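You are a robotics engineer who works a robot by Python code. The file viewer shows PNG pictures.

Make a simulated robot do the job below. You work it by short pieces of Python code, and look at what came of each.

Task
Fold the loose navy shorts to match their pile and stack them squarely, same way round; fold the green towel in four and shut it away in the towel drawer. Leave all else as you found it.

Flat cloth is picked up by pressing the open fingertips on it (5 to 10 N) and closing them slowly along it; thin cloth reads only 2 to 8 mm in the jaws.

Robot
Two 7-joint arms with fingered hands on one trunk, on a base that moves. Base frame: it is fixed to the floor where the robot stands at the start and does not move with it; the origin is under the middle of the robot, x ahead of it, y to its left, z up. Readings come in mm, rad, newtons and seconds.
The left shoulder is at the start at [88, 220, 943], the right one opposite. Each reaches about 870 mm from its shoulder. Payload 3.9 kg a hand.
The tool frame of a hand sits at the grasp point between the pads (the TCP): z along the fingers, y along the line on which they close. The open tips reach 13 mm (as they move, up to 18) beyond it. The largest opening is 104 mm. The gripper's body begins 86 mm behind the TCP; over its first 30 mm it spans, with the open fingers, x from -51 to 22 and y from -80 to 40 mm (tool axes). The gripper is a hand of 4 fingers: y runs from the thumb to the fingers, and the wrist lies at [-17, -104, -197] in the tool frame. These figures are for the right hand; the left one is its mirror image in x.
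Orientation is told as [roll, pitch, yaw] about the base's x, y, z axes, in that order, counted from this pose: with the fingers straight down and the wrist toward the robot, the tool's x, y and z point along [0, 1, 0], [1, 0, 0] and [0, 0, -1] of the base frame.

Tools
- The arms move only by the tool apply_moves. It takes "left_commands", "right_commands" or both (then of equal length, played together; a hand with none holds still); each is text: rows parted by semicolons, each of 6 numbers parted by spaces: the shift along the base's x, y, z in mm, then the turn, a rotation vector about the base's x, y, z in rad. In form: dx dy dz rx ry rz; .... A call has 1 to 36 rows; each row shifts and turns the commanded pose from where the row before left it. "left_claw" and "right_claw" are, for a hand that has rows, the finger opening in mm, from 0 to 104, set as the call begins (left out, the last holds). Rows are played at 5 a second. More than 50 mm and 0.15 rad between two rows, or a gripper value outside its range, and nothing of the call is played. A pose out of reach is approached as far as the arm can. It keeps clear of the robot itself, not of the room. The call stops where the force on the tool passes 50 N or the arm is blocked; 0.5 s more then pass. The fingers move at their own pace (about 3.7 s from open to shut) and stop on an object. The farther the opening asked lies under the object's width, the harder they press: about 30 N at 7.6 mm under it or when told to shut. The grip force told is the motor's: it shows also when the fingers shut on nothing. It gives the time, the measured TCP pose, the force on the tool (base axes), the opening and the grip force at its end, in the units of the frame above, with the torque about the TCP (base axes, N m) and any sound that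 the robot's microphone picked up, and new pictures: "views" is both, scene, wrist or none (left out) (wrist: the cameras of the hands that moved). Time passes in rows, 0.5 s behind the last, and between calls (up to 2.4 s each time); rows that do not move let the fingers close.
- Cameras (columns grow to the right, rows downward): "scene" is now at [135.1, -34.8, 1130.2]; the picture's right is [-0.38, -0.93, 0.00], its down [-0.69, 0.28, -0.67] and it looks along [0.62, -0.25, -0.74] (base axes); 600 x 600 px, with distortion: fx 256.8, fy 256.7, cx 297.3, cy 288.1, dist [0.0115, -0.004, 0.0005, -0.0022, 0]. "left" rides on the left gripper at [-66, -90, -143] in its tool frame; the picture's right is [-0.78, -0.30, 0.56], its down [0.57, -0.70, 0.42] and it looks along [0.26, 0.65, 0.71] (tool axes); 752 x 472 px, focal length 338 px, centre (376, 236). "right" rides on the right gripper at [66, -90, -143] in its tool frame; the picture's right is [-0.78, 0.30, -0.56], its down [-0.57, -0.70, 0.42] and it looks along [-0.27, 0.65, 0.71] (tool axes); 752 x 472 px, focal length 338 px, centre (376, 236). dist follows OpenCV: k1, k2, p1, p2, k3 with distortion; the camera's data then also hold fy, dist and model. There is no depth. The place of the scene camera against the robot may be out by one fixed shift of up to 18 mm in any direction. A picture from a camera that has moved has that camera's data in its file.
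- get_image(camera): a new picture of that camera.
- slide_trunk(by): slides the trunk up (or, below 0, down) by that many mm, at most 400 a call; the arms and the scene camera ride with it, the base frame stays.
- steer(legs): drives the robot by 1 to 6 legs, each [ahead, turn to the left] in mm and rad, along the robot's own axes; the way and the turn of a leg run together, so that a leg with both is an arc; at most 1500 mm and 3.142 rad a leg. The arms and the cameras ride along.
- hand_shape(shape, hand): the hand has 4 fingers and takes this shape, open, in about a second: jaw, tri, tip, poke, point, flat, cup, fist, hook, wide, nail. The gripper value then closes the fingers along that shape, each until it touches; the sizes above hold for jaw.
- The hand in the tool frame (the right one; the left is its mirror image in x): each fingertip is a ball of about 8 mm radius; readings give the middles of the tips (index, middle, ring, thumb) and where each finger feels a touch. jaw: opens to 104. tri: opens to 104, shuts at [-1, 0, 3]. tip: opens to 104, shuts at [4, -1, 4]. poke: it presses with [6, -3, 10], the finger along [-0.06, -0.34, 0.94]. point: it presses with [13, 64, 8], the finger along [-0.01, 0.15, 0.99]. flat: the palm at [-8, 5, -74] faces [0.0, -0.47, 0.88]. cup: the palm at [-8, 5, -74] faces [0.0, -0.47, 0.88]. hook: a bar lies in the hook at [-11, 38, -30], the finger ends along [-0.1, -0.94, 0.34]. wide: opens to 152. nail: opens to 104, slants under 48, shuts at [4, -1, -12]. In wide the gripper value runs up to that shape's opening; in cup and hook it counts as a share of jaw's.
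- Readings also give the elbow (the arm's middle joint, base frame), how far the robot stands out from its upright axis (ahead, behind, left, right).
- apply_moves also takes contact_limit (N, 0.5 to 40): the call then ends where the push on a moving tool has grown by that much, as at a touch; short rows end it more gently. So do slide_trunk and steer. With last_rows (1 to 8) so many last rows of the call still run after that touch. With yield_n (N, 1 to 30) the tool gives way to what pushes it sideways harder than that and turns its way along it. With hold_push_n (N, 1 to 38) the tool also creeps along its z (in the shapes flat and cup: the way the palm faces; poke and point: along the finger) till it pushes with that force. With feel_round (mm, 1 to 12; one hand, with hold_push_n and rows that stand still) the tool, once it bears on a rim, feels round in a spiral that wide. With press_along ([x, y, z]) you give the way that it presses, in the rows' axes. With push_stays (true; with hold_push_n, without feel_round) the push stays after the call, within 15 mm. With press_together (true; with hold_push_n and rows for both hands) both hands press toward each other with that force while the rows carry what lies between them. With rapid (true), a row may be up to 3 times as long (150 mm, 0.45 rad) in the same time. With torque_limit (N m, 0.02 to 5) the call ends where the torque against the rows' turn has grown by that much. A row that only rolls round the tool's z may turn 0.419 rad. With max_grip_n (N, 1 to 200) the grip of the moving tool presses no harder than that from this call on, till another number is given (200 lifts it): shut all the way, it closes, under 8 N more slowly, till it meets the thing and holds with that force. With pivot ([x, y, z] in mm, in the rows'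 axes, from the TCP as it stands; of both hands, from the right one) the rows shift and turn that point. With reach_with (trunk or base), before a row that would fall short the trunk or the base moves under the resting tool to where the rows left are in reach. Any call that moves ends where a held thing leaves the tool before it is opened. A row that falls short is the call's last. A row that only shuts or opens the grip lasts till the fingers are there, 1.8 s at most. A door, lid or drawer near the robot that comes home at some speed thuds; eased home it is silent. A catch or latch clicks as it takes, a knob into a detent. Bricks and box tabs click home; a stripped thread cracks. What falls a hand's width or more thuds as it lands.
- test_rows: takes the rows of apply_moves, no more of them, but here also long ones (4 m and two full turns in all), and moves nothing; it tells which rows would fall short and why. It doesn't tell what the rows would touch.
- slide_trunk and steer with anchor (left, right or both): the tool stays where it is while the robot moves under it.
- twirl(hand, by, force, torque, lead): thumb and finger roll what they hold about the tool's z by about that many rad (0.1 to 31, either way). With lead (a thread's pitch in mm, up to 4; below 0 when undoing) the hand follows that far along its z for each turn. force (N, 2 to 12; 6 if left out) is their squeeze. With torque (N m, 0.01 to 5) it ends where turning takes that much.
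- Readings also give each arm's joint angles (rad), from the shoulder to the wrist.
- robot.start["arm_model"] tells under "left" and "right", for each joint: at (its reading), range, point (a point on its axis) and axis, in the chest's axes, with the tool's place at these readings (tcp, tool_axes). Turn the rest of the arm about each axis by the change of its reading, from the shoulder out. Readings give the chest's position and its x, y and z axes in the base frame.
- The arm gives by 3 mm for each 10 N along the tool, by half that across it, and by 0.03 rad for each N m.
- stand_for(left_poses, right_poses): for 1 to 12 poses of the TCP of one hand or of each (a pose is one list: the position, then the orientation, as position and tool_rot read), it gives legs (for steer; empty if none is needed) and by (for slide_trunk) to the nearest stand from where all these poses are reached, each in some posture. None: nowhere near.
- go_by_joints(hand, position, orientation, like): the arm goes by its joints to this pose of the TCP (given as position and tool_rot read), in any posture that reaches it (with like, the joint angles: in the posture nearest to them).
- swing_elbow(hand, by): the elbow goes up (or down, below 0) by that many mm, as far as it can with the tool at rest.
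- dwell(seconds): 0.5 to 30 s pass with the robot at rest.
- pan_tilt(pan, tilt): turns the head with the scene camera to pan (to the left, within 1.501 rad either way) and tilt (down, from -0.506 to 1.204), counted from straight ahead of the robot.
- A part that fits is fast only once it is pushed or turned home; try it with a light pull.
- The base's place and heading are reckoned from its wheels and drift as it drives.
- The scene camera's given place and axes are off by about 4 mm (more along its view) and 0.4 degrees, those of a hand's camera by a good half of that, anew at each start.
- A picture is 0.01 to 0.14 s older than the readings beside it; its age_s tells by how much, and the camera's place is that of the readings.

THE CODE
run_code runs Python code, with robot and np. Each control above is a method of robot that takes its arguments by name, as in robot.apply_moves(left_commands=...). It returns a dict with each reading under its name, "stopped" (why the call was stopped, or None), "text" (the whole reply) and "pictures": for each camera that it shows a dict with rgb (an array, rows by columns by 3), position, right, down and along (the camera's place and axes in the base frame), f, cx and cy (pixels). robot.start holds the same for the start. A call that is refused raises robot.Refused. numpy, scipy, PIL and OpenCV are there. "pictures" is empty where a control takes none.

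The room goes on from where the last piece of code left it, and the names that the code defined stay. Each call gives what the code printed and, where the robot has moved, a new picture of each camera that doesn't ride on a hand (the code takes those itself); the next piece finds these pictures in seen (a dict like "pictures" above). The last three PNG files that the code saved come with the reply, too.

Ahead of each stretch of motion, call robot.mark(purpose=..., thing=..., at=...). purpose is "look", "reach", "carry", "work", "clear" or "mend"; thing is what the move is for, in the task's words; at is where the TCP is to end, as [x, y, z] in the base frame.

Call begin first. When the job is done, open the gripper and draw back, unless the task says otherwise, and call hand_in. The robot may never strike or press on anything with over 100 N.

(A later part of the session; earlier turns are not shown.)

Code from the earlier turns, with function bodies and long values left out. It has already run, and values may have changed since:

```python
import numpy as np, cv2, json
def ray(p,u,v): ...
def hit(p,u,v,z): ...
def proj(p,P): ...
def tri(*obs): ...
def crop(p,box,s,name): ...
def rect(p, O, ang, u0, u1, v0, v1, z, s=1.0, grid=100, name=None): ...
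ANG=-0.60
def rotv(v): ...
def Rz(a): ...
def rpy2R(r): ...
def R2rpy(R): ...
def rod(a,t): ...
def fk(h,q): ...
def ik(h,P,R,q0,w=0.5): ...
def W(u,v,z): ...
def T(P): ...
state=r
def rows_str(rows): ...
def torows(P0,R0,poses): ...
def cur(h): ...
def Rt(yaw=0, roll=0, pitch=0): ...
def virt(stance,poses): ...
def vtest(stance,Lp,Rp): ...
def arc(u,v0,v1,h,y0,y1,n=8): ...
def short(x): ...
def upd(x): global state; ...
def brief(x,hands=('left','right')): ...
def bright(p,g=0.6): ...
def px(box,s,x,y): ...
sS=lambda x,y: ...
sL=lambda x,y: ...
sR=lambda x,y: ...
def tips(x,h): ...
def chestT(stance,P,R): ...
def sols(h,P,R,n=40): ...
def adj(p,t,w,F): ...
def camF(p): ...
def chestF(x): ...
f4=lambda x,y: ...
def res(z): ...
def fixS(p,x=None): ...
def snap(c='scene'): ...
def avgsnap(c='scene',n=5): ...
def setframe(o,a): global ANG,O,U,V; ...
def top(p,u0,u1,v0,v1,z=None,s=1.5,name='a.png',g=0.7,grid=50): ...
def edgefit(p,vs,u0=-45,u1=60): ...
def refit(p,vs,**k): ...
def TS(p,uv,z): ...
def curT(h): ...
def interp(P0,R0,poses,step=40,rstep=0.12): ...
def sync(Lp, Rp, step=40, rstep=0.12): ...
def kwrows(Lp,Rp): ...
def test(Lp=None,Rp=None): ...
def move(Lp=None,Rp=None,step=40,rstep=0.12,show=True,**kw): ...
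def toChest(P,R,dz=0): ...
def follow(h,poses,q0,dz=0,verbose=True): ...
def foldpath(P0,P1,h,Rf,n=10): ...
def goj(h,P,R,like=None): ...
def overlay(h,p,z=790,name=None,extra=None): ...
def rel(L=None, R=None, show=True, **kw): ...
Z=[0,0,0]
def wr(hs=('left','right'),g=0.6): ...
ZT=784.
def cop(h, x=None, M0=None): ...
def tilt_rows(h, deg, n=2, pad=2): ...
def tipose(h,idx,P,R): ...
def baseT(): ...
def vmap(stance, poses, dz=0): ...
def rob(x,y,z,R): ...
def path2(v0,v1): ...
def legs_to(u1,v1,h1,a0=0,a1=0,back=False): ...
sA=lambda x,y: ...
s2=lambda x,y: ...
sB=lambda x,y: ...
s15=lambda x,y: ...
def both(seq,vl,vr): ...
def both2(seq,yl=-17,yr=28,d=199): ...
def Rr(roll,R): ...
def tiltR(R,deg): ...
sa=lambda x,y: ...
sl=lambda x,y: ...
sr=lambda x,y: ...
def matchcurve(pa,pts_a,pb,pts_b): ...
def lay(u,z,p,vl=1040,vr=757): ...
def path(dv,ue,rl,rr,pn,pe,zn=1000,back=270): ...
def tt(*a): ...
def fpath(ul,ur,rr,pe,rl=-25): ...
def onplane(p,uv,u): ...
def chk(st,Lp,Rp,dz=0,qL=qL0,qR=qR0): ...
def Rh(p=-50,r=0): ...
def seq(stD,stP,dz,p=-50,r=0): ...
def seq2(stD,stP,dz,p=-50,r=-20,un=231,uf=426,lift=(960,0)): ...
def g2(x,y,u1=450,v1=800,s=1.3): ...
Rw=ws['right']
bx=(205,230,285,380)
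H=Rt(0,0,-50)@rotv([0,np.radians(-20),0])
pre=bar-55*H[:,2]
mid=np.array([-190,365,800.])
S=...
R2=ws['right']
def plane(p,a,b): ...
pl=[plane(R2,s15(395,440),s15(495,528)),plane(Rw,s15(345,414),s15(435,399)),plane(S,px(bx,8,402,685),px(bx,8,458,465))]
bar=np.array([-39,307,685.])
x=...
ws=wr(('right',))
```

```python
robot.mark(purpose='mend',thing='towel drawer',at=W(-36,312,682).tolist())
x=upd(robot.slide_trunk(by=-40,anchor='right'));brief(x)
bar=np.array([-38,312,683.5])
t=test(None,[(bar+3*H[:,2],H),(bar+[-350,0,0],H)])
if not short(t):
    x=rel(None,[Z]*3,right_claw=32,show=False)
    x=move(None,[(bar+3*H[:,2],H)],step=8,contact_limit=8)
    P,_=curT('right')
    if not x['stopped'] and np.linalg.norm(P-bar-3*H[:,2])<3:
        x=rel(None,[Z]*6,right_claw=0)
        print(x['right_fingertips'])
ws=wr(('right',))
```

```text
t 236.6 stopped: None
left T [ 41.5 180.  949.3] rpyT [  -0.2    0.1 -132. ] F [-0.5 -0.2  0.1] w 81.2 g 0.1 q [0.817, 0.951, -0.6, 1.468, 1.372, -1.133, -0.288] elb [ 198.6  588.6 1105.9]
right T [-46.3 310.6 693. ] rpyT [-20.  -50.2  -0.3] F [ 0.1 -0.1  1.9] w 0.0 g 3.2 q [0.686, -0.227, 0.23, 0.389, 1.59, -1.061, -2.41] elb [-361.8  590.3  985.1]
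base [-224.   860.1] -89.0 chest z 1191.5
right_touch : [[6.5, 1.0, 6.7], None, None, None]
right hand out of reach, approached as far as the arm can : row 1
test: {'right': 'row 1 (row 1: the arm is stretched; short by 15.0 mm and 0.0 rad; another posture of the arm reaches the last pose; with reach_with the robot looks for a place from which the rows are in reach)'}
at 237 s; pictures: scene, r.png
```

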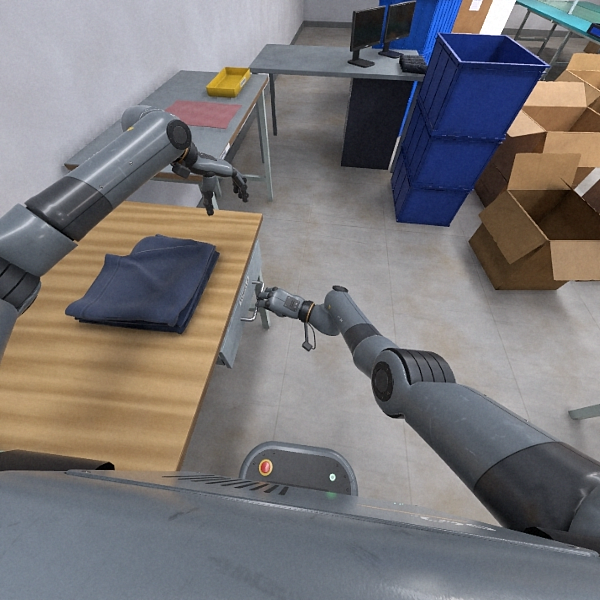

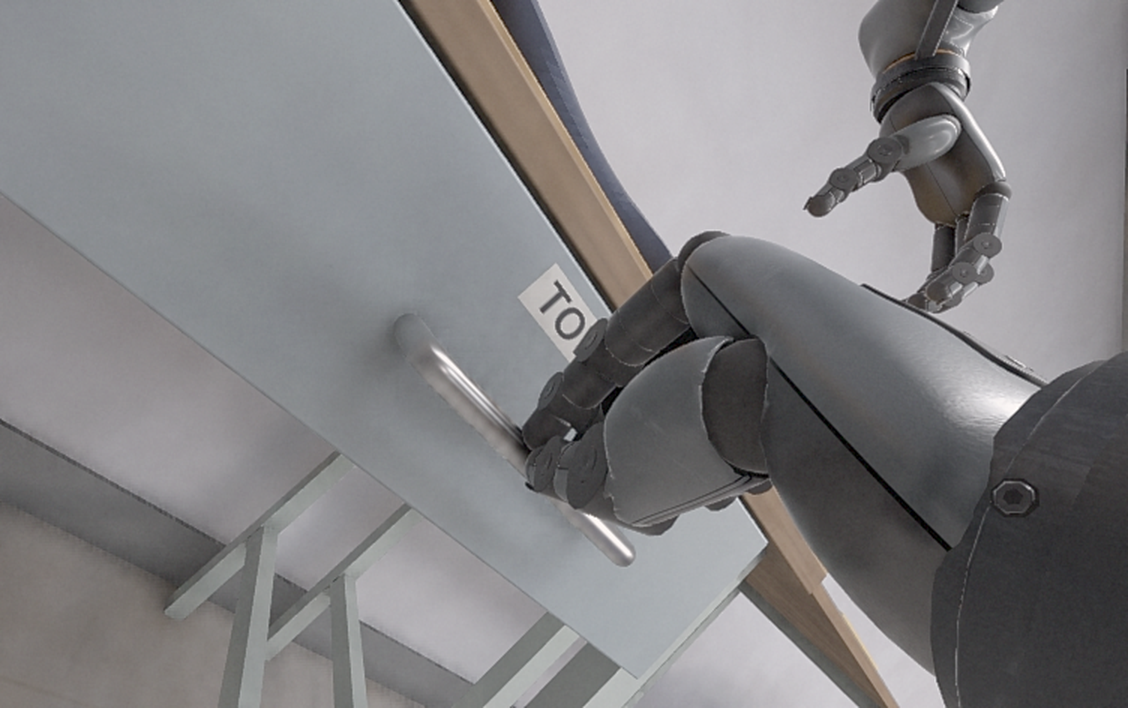

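```python
print(x['text'][:900])
for v,r,p in [(332,-20,-50),(332,-24,-50),(325,-26,-50),(332,-20,-42),(328,-22,-40)]:
    H2=Rt(0,0,p)@rotv([0,np.radians(r),0]);b=np.array([-38,v,683.5])
    print(v,r,p);test(None,[(b-10*H2[:,2],H2),(b+4*H2[:,2],H2),(b+4*H2[:,2]+[-100,0,0],H2),(b+[-350,0,0],H2)])
```

```text
time: 236.6
left_position: [556.3, -120.3, 949.3]
left_tool_rot: [-0.003, 0.002, -2.978]
left_contact_force: [-0.5, 0.2, 0.1]
left_moment: [-0.03, -0.06, 0.02]
left_grip_width: 81.2
left_grasp_force: 0.1
left_shape: jaw
left_fingertips: [[-11.0, 47.0, 3.6], [10.8, 48.4, 4.2], [33.1, 47.7, -0.3], [-0.2, -48.9, 3.2]]
left_joint angles: [0.817, 0.951, -0.6, 1.468, 1.372, -1.133, -0.288]
left_elbow: [933.9, 101.2, 1105.9]
right_position: [569.1, 36.5, 693.0]
right_tool_rot: [-0.349, -0.876, -0.679]
right_contact_force: [0.0, -0.1, 1.9]
right_moment: [0.03, -0.02, 0.0]
right_grip_width: 0.0
right_grasp_force: 3.2
right_shape: tri
right_fingertips: [[6.9, 5.6, 3.8], [-11.4, 3.1, 2.8], [-30.6, -5.6, -59.4], [0.2, -6.6, 3.1]]
right_touch: [[6.5, 1.0, 6.7], -, -, -]
right_joint angles: [0.686, -0.227, 0.23, 0.389, 1.59, -1.061, -2.41]
right_elbow: [496.9, 451.9, 985.1]
right hand out of reach, ap
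332 -20 -50
test: ok
332 -24 -50
test: ok
325 -26 -50
test: ok
332 -20 -42
test: ok
328 -22 -40
test: ok
at 237 s; pictures: scene
```

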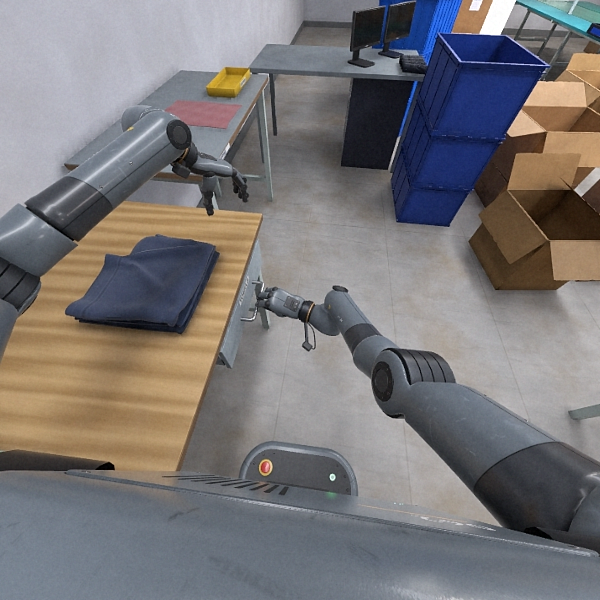

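```python
H=Rt(0,0,-45)@rotv([0,np.radians(-21),0]);bar=np.array([-38,331,683.5])
robot.mark(purpose='mend',thing='towel drawer',at=W(*(bar+4*H[:,2])).tolist())
x=move(None,[(bar-13*H[:,2],H)],step=6,right_claw=32,show=False)
x=move(None,[(bar+4*H[:,2],H)],step=8,contact_limit=8)
P,_=curT('right')
if not x['stopped'] and np.linalg.norm(P-bar-4*H[:,2])<3.5:
    x=rel(None,[Z]*6,right_claw=0)
    print(x['right_fingertips'])
ws=wr(('right',))
```

```text
t 239.8 stopped: None
right T [-34.9 329.5 680.5] rpyT [-21.2 -45.2   0.1] F [ 0.2 -0.3  0.3] w 32.1 g 0.2 q [0.548, -0.038, -0.56, 0.695, 2.187, -0.752, -2.335] elb [-401.2  614.   956. ]
base [-224.   860.1] -89.0 chest z 1191.3
right joints allow a turn about the tool's z of : [1.047, -0.698]
t 242.7 stopped: None
right T [-34.3 329.2 679. ] rpyT [-21.3 -45.1   0.1] F [ 3.   0.4 -0.2] w 6.4 g 30.3 q [0.552, -0.044, -0.557, 0.684, 2.187, -0.756, -2.342] elb [-399.   613.1  956.9]
base [-224.   860.1] -89.0 chest z 1191.3
left_mean force : [-0.29, 0.28, 0.15]
right_mean force : [1.04, -1.13, 0.45]
right_touch : [[6.4, 7.8, 0.6], [-11.6, 10.2, 4.1], None, [-0.6, -2.2, 1.0]]
right joints allow a turn about the tool's z of : [1.047, -0.698]
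[[8.0, 12.4, 2.7], [-11.2, 15.7, 2.3], [-30.4, -5.0, -64.3], [0.5, -6.8, 2.0]]
at 243 s; pictures: scene, r.png
```

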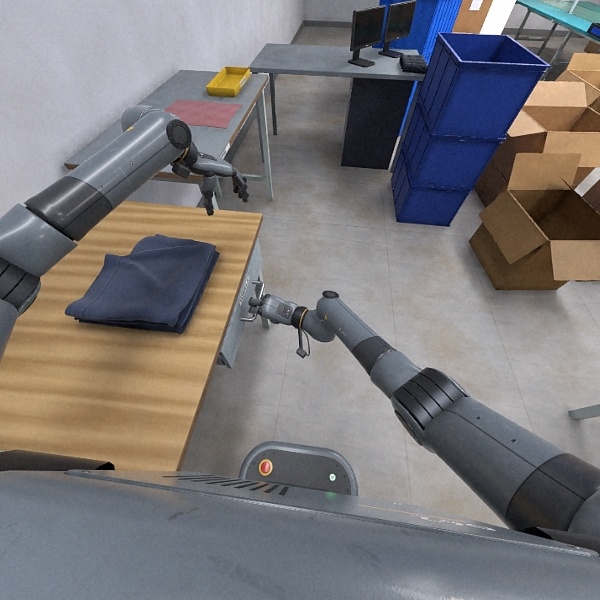

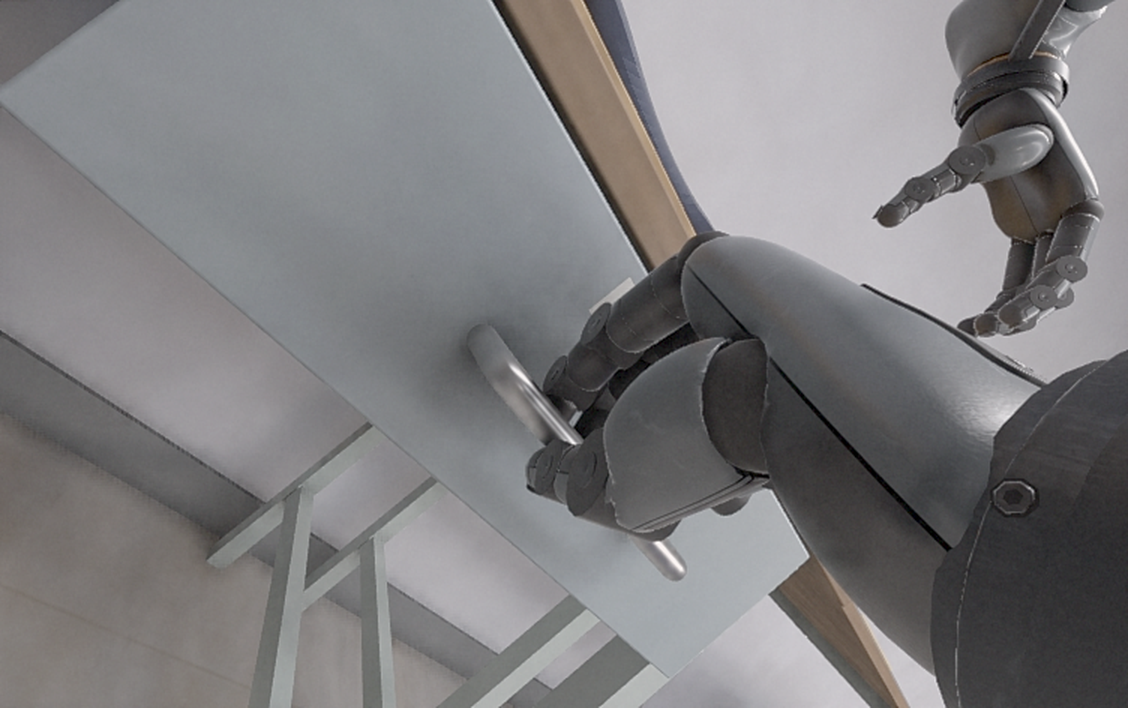

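```python
Pshut=curT('right')[0].copy()
robot.mark(purpose='work',thing='towel drawer',at=W(-330,329,679).tolist())
x=rel(None,[[-5,0,0]]*4,contact_limit=25,yield_n=6)
if not x['stopped']:
    x=rel(None,[[-12,0,0]]+[[-20,0,0]]*8+[[-12,0,0]],yield_n=6)
S=avgsnap('scene',3);ws=wr(('right',))
crop(bright(S,0.8),(195,220,395,420),5,'b.png')
```

```text
t 243.9 stopped: None
right T [-52.5 329.3 679.4] rpyT [-21.3 -45.1   0.1] F [ 4.6  0.6 -1.3] w 6.4 g 29.5 q [0.508, 0.014, -0.579, 0.775, 2.18, -0.752, -2.3] elb [-417.5  620.1  949. ]
base [-224.   860.1] -89.0 chest z 1191.3
right_touch : [[7.0, 7.7, 0.4], [-10.9, 9.9, 2.0], None, [-1.1, -2.9, 1.0]]
right joints allow a turn about the tool's z of : [1.222, -6.283]
t 246.3 stopped: None
right T [-236.8  328.6  679.1] rpyT [-21.3 -45.1   0.1] F [ 4.2 -2.1 -0.9] w 6.3 g 29.4 q [0.311, 0.358, -0.463, 1.061, 2.183, -0.972, -2.19] elb [-527.3  663.   937.9]
base [-224.   860.1] -89.0 chest z 1191.5
right_touch : [[7.1, 8.2, 0.4], [-11.7, 10.2, 3.1], None, [-1.8, -2.7, 1.7]]
right joints allow a turn about the tool's z of : [1.92, -6.283]
at 246 s; pictures: scene, r.png, b.png
```

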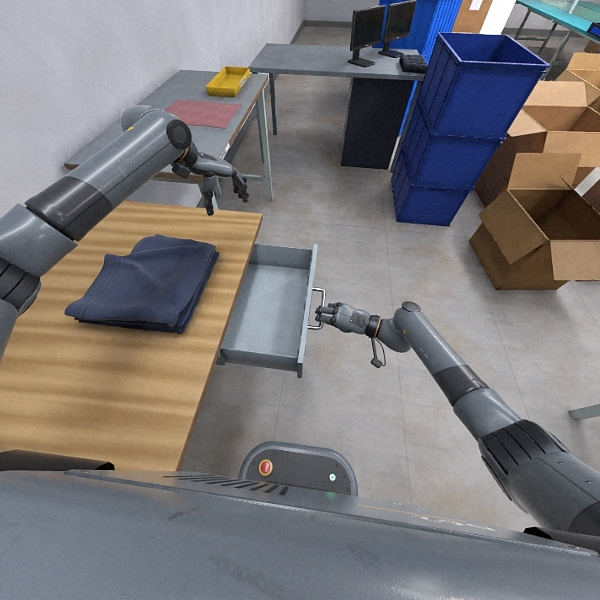

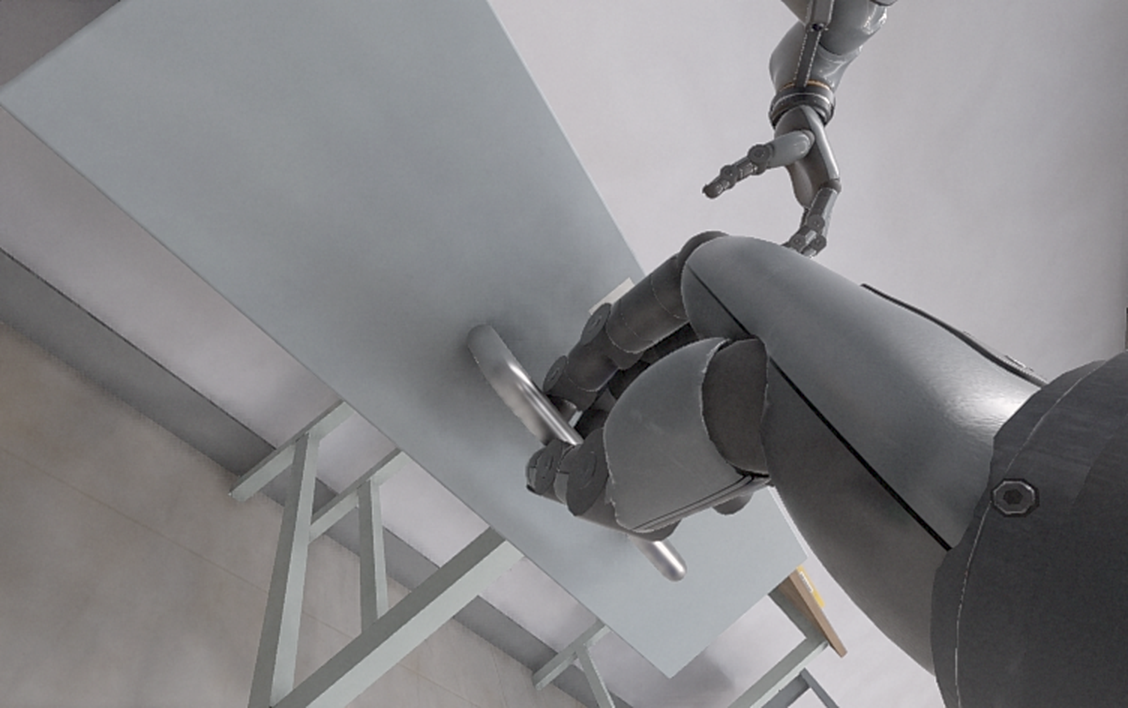

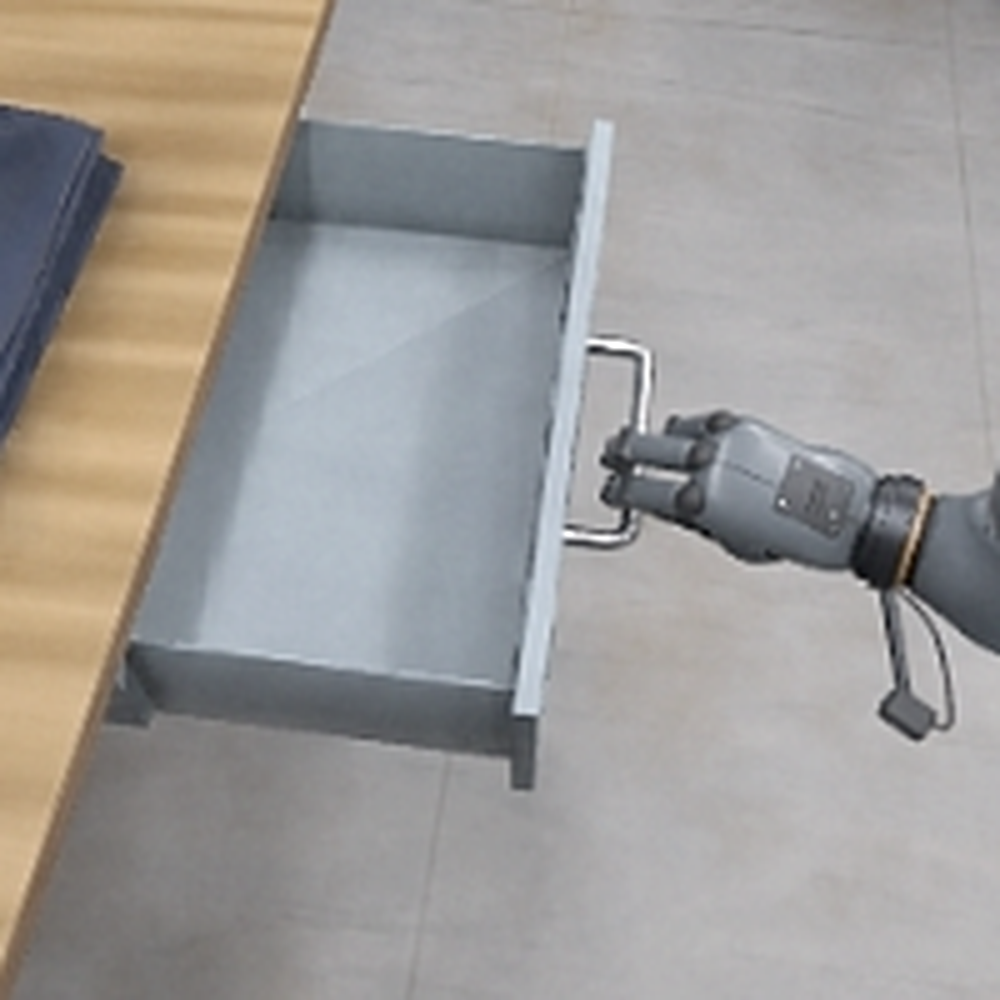

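```python
t=robot.test_rows(right_commands=rows_str([np.r_[Rz(ANG)@np.array([-15,0,0.]),0,0,0]]*12));print(short(t))
x=rel(None,[[-15,0,0]]*12,contact_limit=8,yield_n=6)
S=avgsnap('scene',3)
crop(bright(S,0.8),(195,220,435,420),5,'b.png')
print('travel',Pshut-curT('right')[0])
```

```text
{}
t 252.8 stopped: stopped in row 10 (right hand): the force on the tool changed by as much as was asked; the commanded pose now lies on the row's line, as far along as the tool got
right T [-374.3  328.   679. ] rpyT [-21.7 -45.3   0.5] F [ 3.  -1.3  0.5] w 6.2 g 30.2 q [0.316, 0.483, -0.283, 0.894, 2.204, -1.272, -2.243] elb [-565.1  660.9  955. ]
base [-223.9  860.2] -89.0 chest z 1191.6
right_touch : [[6.8, 7.6, 0.3], [-11.4, 10.6, 2.7], None, [-0.7, -1.8, 2.0]]
right joints allow a turn about the tool's z of : [1.92, -1.396]
stopped in row 10 (right hand) : the force on the tool changed by as much as was asked; the commanded pose now lies on the row's line, as far along as the tool got
travel [340.1   1.2   0. ]
at 253 s; pictures: scene, b.png
```

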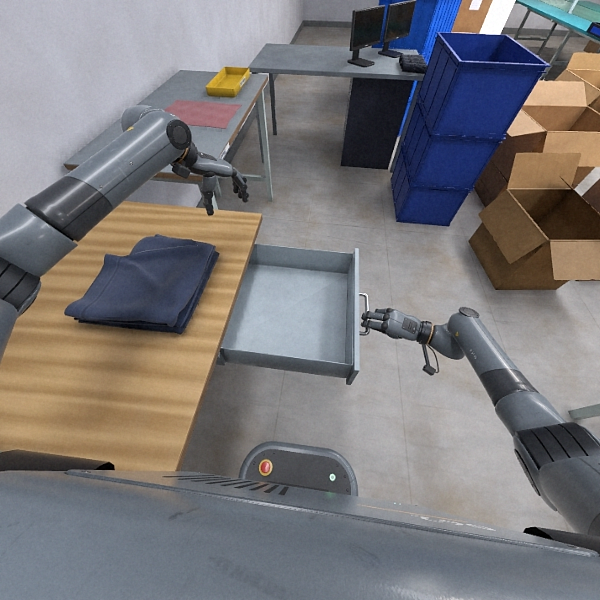

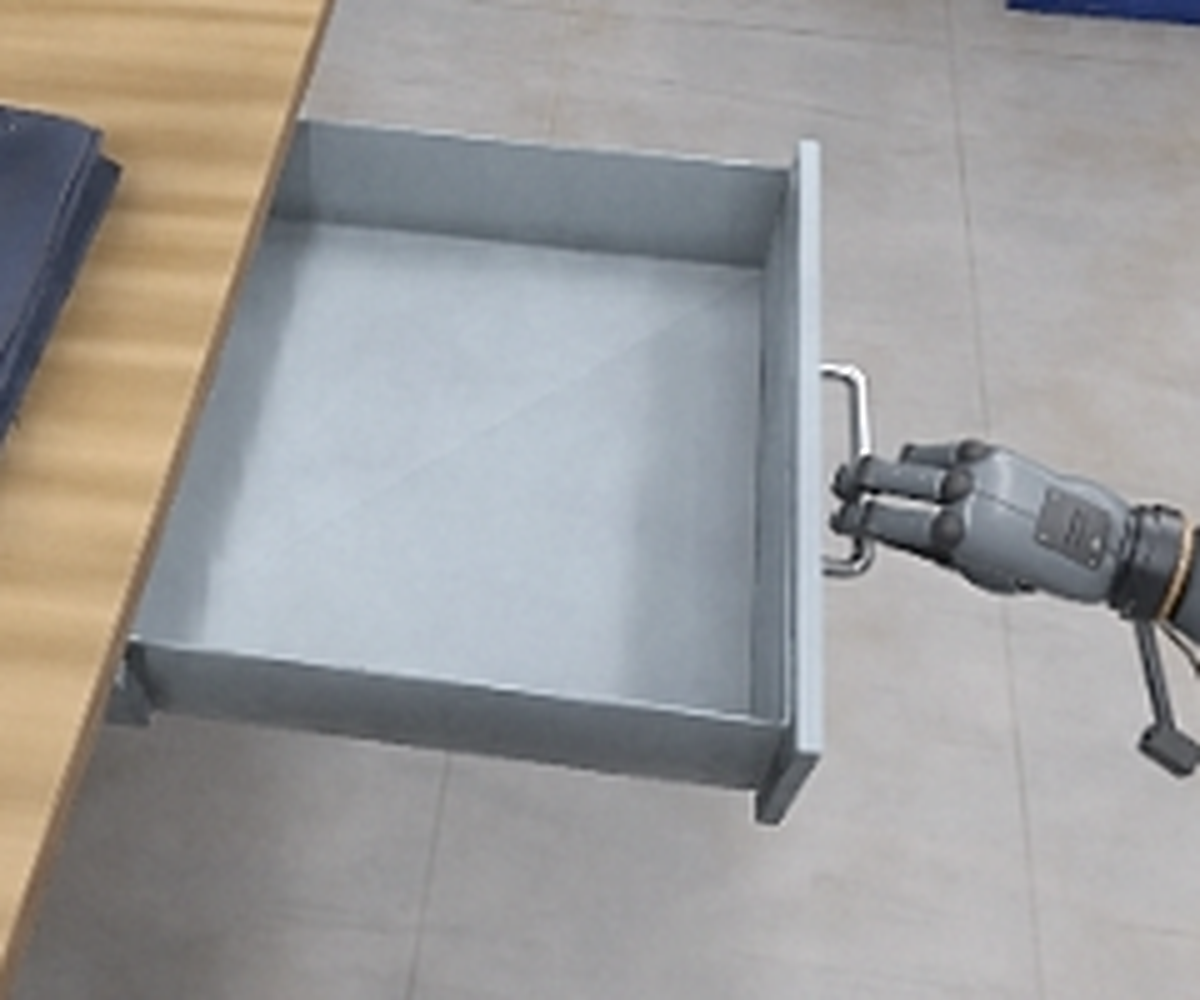

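```python
Sdr=S
P,Rn=curT('right')
wp=[(P-45*Rn[:,2],Rn),(np.array([-400,370,830.]),Rt(-20,-10,-25)),(np.array([-340,345,950.]),Rt(-75,0,0))]
t=test(None,wp)
if not short(t):
    robot.mark(purpose='clear',thing='towel drawer',at=W(-340,345,950).tolist())
    x=rel(None,[Z]*3,right_claw=34,show=False)
    x=move(None,wp[:1],step=15,show=False)
    x=move(None,wp[1:],step=42,rstep=0.14,right_claw=84)
    ws=wr(('right',));S=avgsnap('scene',3)
    crop(bright(S,0.8),(195,220,435,420),5,'b.png')
```

```text
test: ok
t 258.5 stopped: None
right T [-339.9  344.9  950.6] rpyT [ -0.4   0.  -75.1] F [ 0.4 -0.2 -0.3] w 83.3 g 0.1 q [0.496, 0.955, -0.695, 2.325, 0.581, -1.419, 0.911] elb [-657.   636.6 1048.9]
base [-224.   860.1] -89.0 chest z 1191.3
right joints allow a turn about the tool's z of : [1.745, -4.014]
at 258 s; pictures: scene, r.png, b.png
```

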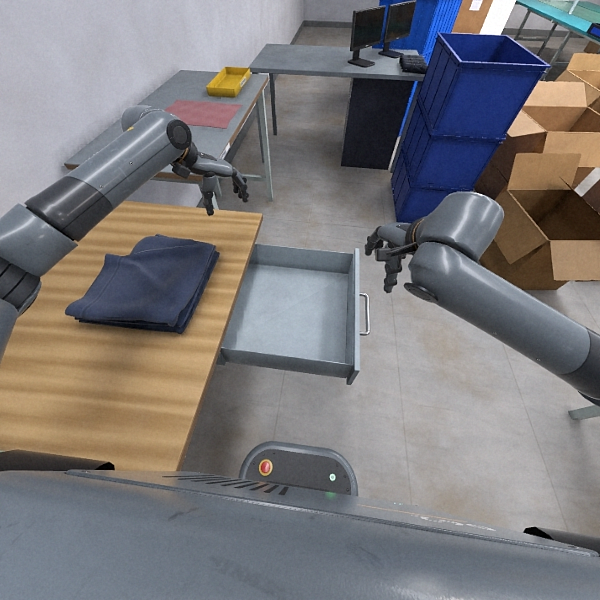

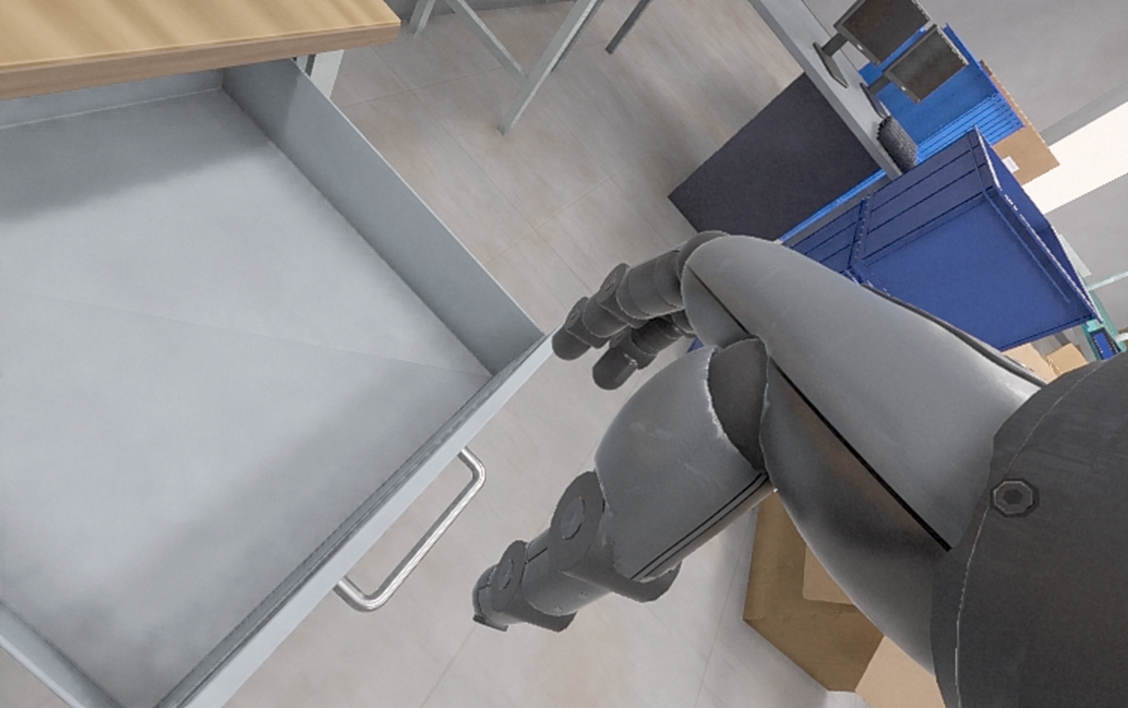

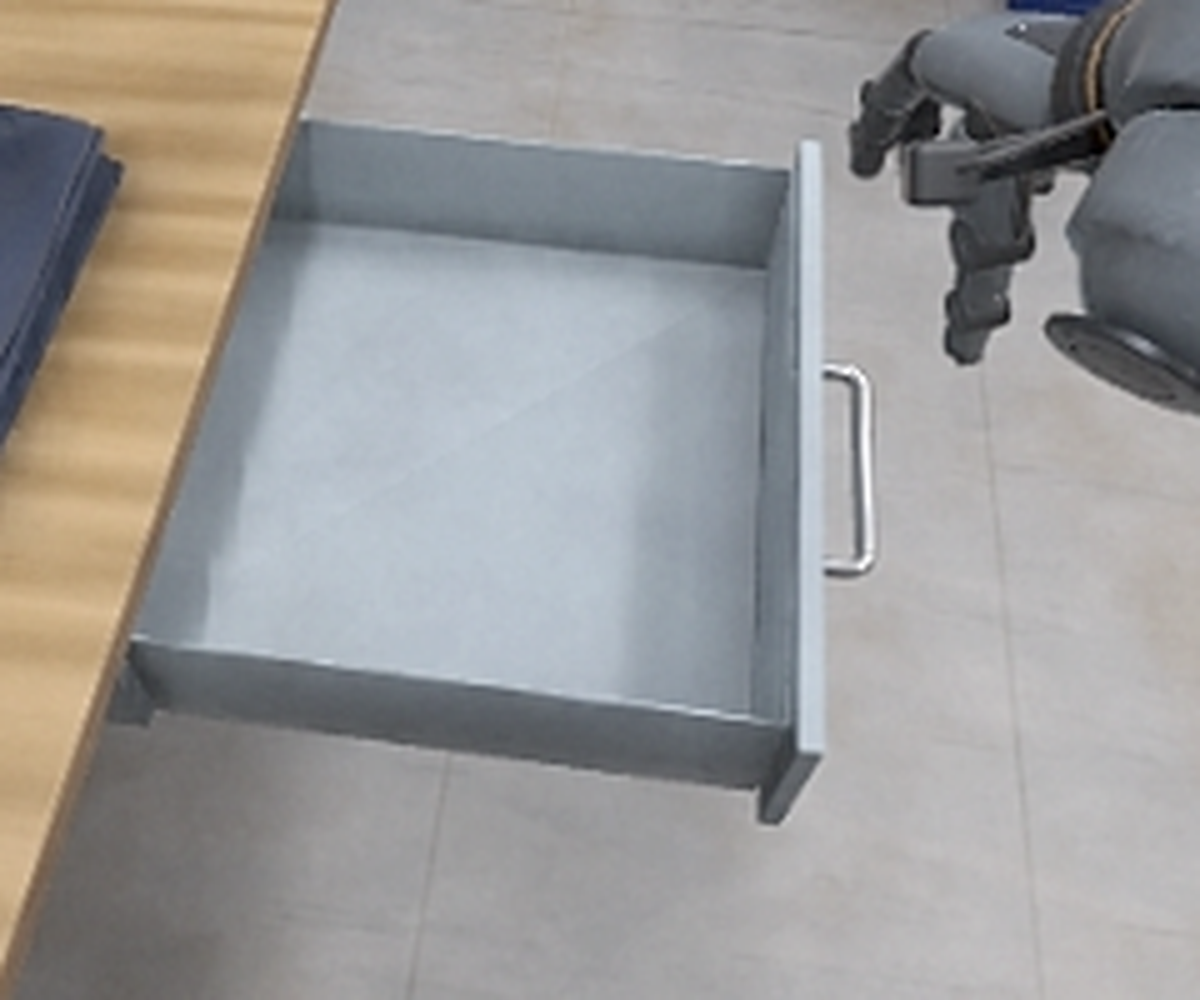

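```python
bd=(195,220,435,420);Rw=ws['right']
print('floor far/front',tt((S,*px(bd,5,766,269)),(Rw,*s15(492,375))))
print('wall top far/front',tt((S,*px(bd,5,789,168)),(Rw,*s15(541,337))))
print('handle',tt((S,*px(bd,5,863,373)),(Rw,*s15(481,473))),tt((S,*px(bd,5,866,567)),(Rw,*s15(369,606))))
print('table corner',tt((S,262.2,214),(Rw,*s15(400,22))))
for z in (630,640): print(z,'back corner',TS(Rw,s15(222,88),z),'near wall',TS(S,px(bd,5,135,637),z+100),TS(S,px(bd,5,783,721),z+100))
def seq3(stP,stD,un,uf,dz=0,uc=-160,pe=30):
    d=uf-un
    out=[]
    for u,ud in((uf,uc+d/2),(un,uc-d/2)):
        w=vmap(stP,[((u,897,880),Rt(-90)),((u,897,797),Rt(-90)),((u,897,960),Rt(-90))],dz)
        w+=vmap(stD,[((ud,400,960),Rt(-90,15)),((ud,400,790),Rt(-90,15)),((ud,320,745),Rt(-90,pe)),((ud,230,665),Rt(-90,pe))],dz)
        out.append(w)
    return out
print(Rt(-90,30))
for stP,stD,un,uf in [((-225,1215,-47),(-200,820,-89),238,424),((-225,1215,-47),(-200,820,-89),244,422),((-225,1215,-47),(-200,850,-89),232,427),((-225,1215,-47),(-200,790,-89),238,424)]:
    L,R=seq3(stP,stD,un,uf);print(stP,stD,uf-un);test(L,R)
```

```text
floor far/front (array([-314.4,  163. ,  705.2]), [np.float64(3.597177607964169), np.float64(3.5971776079641935)])
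wall top far/front (array([-314.4,  165.7,  798.4]), [np.float64(1.1317512045933216), np.float64(1.1317512045934286)])
handle (array([-371.2,  241.9,  708.1]), [np.float64(6.077018287696301), np.float64(6.077018287696268)]) (array([-377.4,  360.9,  678.1]), [np.float64(5.106863442621551), np.float64(5.106863442621562)])
table corner (array([ -6.7,  21.5, 796.2]), [np.float64(0.5295865518035321), np.float64(0.5295865518033434)])
630 back corner [ 98.6 104.4 630. ] near wall [  9.  479.8 730. ] [-326.5  479.5  730. ]
640 back corner [ 90.  111.9 640. ] near wall [  5.4 483.5 740. ] [-324.8  483.2  740. ]
[[ 1.   0.   0. ]
 [ 0.  -0.9  0.5]
 [ 0.  -0.5 -0.9]]
(-225, 1215, -47) (-200, 820, -89) 186
test: ok
(-225, 1215, -47) (-200, 820, -89) 178
test: ok
(-225, 1215, -47) (-200, 850, -89) 195
test: ok
(-225, 1215, -47) (-200, 790, -89) 186
test: {'left': 'row 4 (row 4: joint 4, 6 at its end (1 is at the shoulder); short by 20.0 mm and 0.052 rad; another posture of the arm reaches the last pose; with reach_with the robot looks for a place from which the rows are in reach)'}
at 258 s; pictures: scene
```

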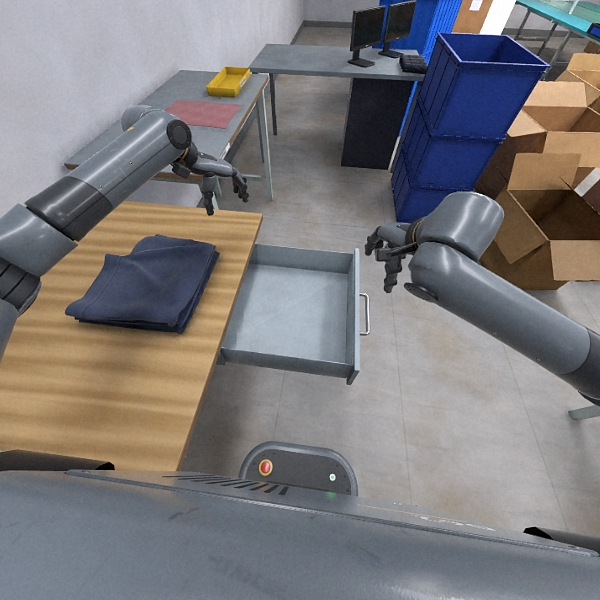

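```python
def onv(p,uv,v):
    a=T(p['position']);b=TS(p,uv,500);return a+(b-a)*(v-a[1])/(b[1]-a[1])
for v in (122,128,134): print(v,'top',onv(S,px(bd,5,789,168),v),'floor',onv(S,px(bd,5,766,269),v),'wrist',onv(Rw,s15(541,337),v),onv(Rw,s15(492,375),v),onv(Rw,s15(222,88),v))
robot.mark(purpose='reach',thing='green towel',at=W(424,897,797).tolist())
x=upd(robot.hand_shape(shape='tri',hand='left'))
u0,v0,h0=baseT()
x=upd(robot.steer(legs=[[-355.,0],[0,float(np.radians(-47-h0))]]));brief(x)
S=avgsnap('scene',4);ws=wr()
top(S,-80,600,0,1250,z=ZT,s=1.0,name='a.png')
```

```text
122 top [-321.7  122.   755.1] floor [-324.   122.   651.1] wrist [-317.   122.   751.1] [-314.4  122.   655.6] [ 78.3 122.  653.6]
128 top [-320.7  128.   761.3] floor [-322.9  128.   658.3] wrist [-316.7  128.   757.4] [-314.1  128.   663.6] [ 71.4 128.  661.7]
134 top [-319.7  134.   767.4] floor [-321.8  134.   665.5] wrist [-316.3  134.   763.7] [-313.8  134.   671.6] [ 64.5 134.  669.7]
t 264.0 stopped: None
left T [426.9 893.2 949.4] rpyT [ -0.2   0.1 -88.7] F [-0.3 -0.2  0. ] w 95.9 g 0.1 q [0.817, 0.951, -0.599, 1.468, 1.372, -1.134, -0.288] elb [ 260.7 1298.1 1105. ]
right T [ 36.5 751.7 950.1] rpyT [ -0.4  -0.1 -31.6] F [0.  0.3 0. ] w 83.3 g 0.0 q [0.496, 0.955, -0.695, 2.323, 0.581, -1.415, 0.906] elb [-393.9  746.2 1049. ]
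base [-235.5 1207. ] -45.9 chest z 1191.4
at 265 s; pictures: scene, l.png, r.png, a.png
```

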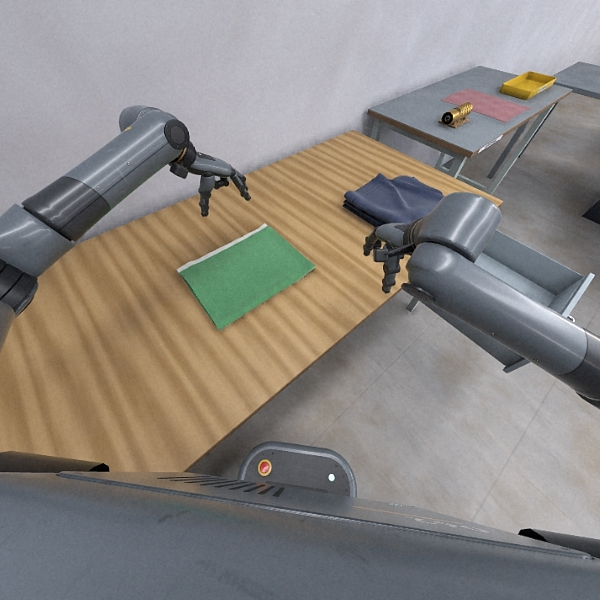

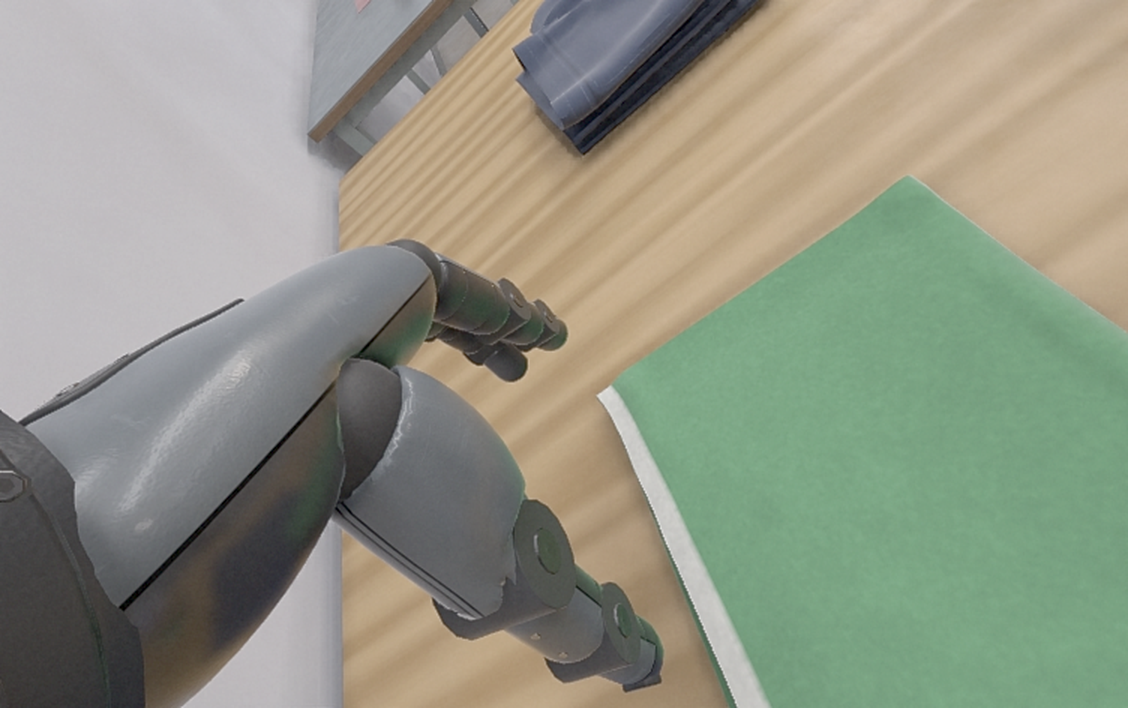

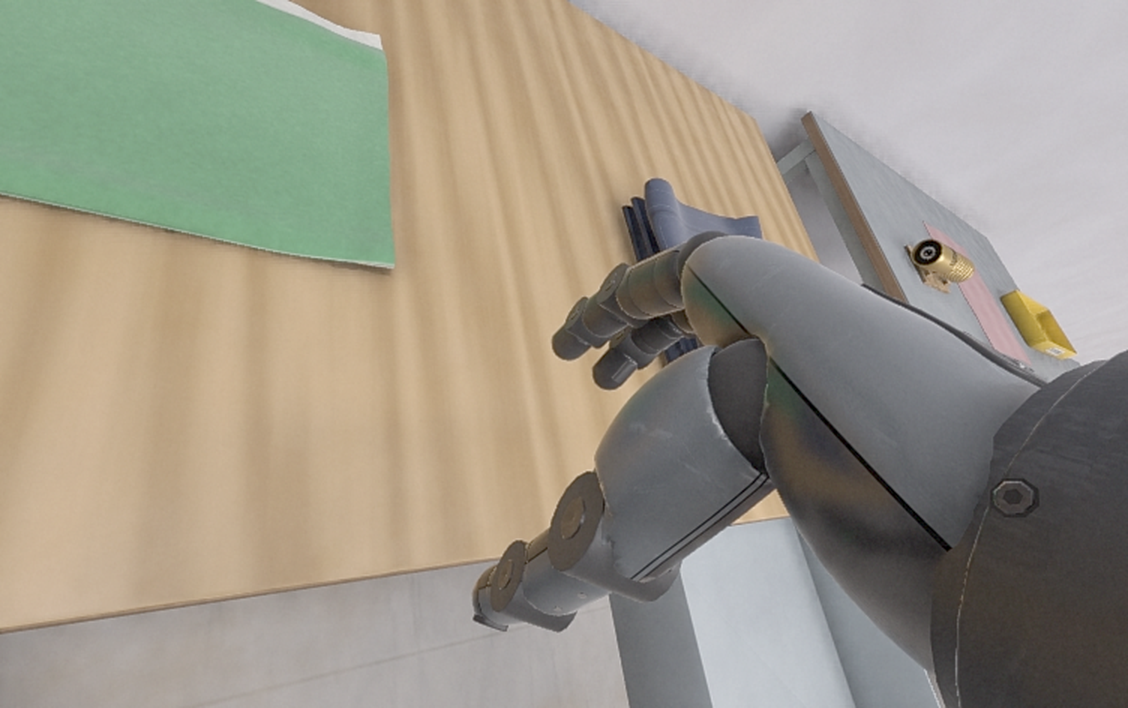

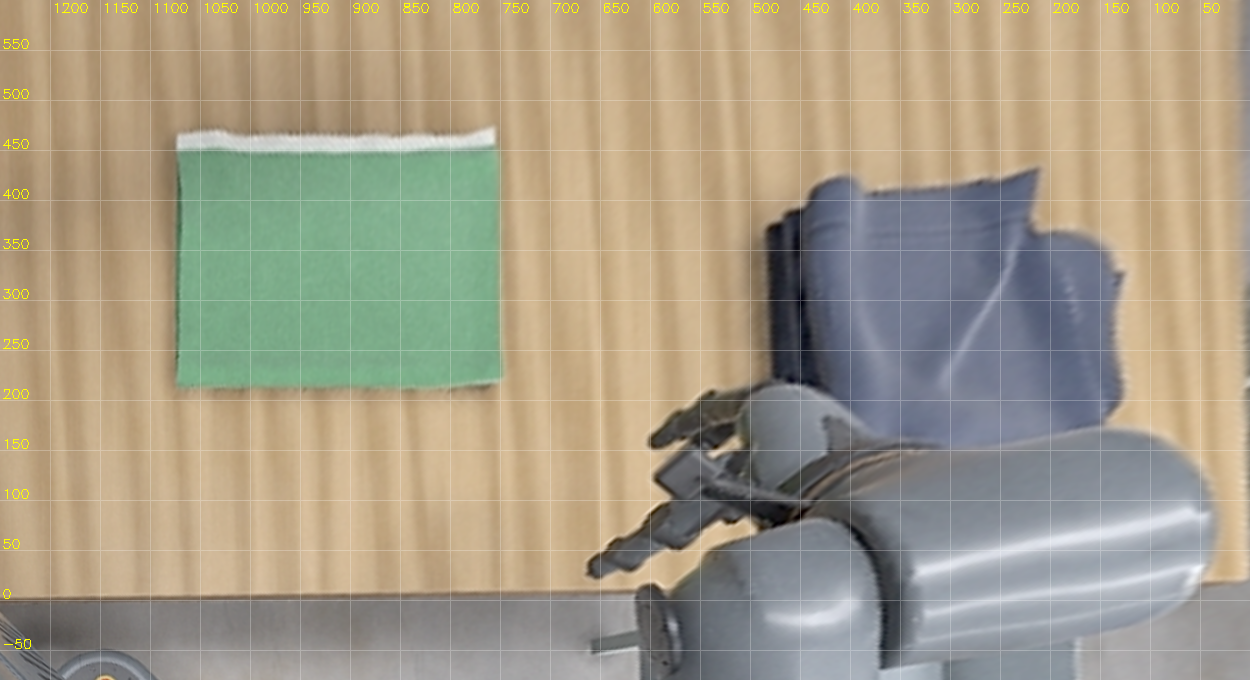

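```python
k=refit(S,np.arange(660,1180,40),u0=-30,u1=45)
setframe(W(k[1],4,0),ANG-np.arctan(k[0]));print(baseT())
top(S,170,500,700,1120,z=792,s=2.6,name='a.png',grid=20)
top(ws['left'],170,500,700,1120,z=792,s=2.6,name='b.png',grid=20)
top(ws['right'],170,500,700,1120,z=792,s=2.6,name='c.png',grid=20)
```

```text
edge [10.5 10.   9.5  9.   8.   7.5  7.   6.5  6.   5.   5.   4.5  4. ] 13 deg -0.8 u0 19.7
(np.float64(-238.38574882314197), np.float64(1206.443255574213), np.float64(-46.72865453970565))
at 265 s; pictures: a.png, b.png, c.png
```

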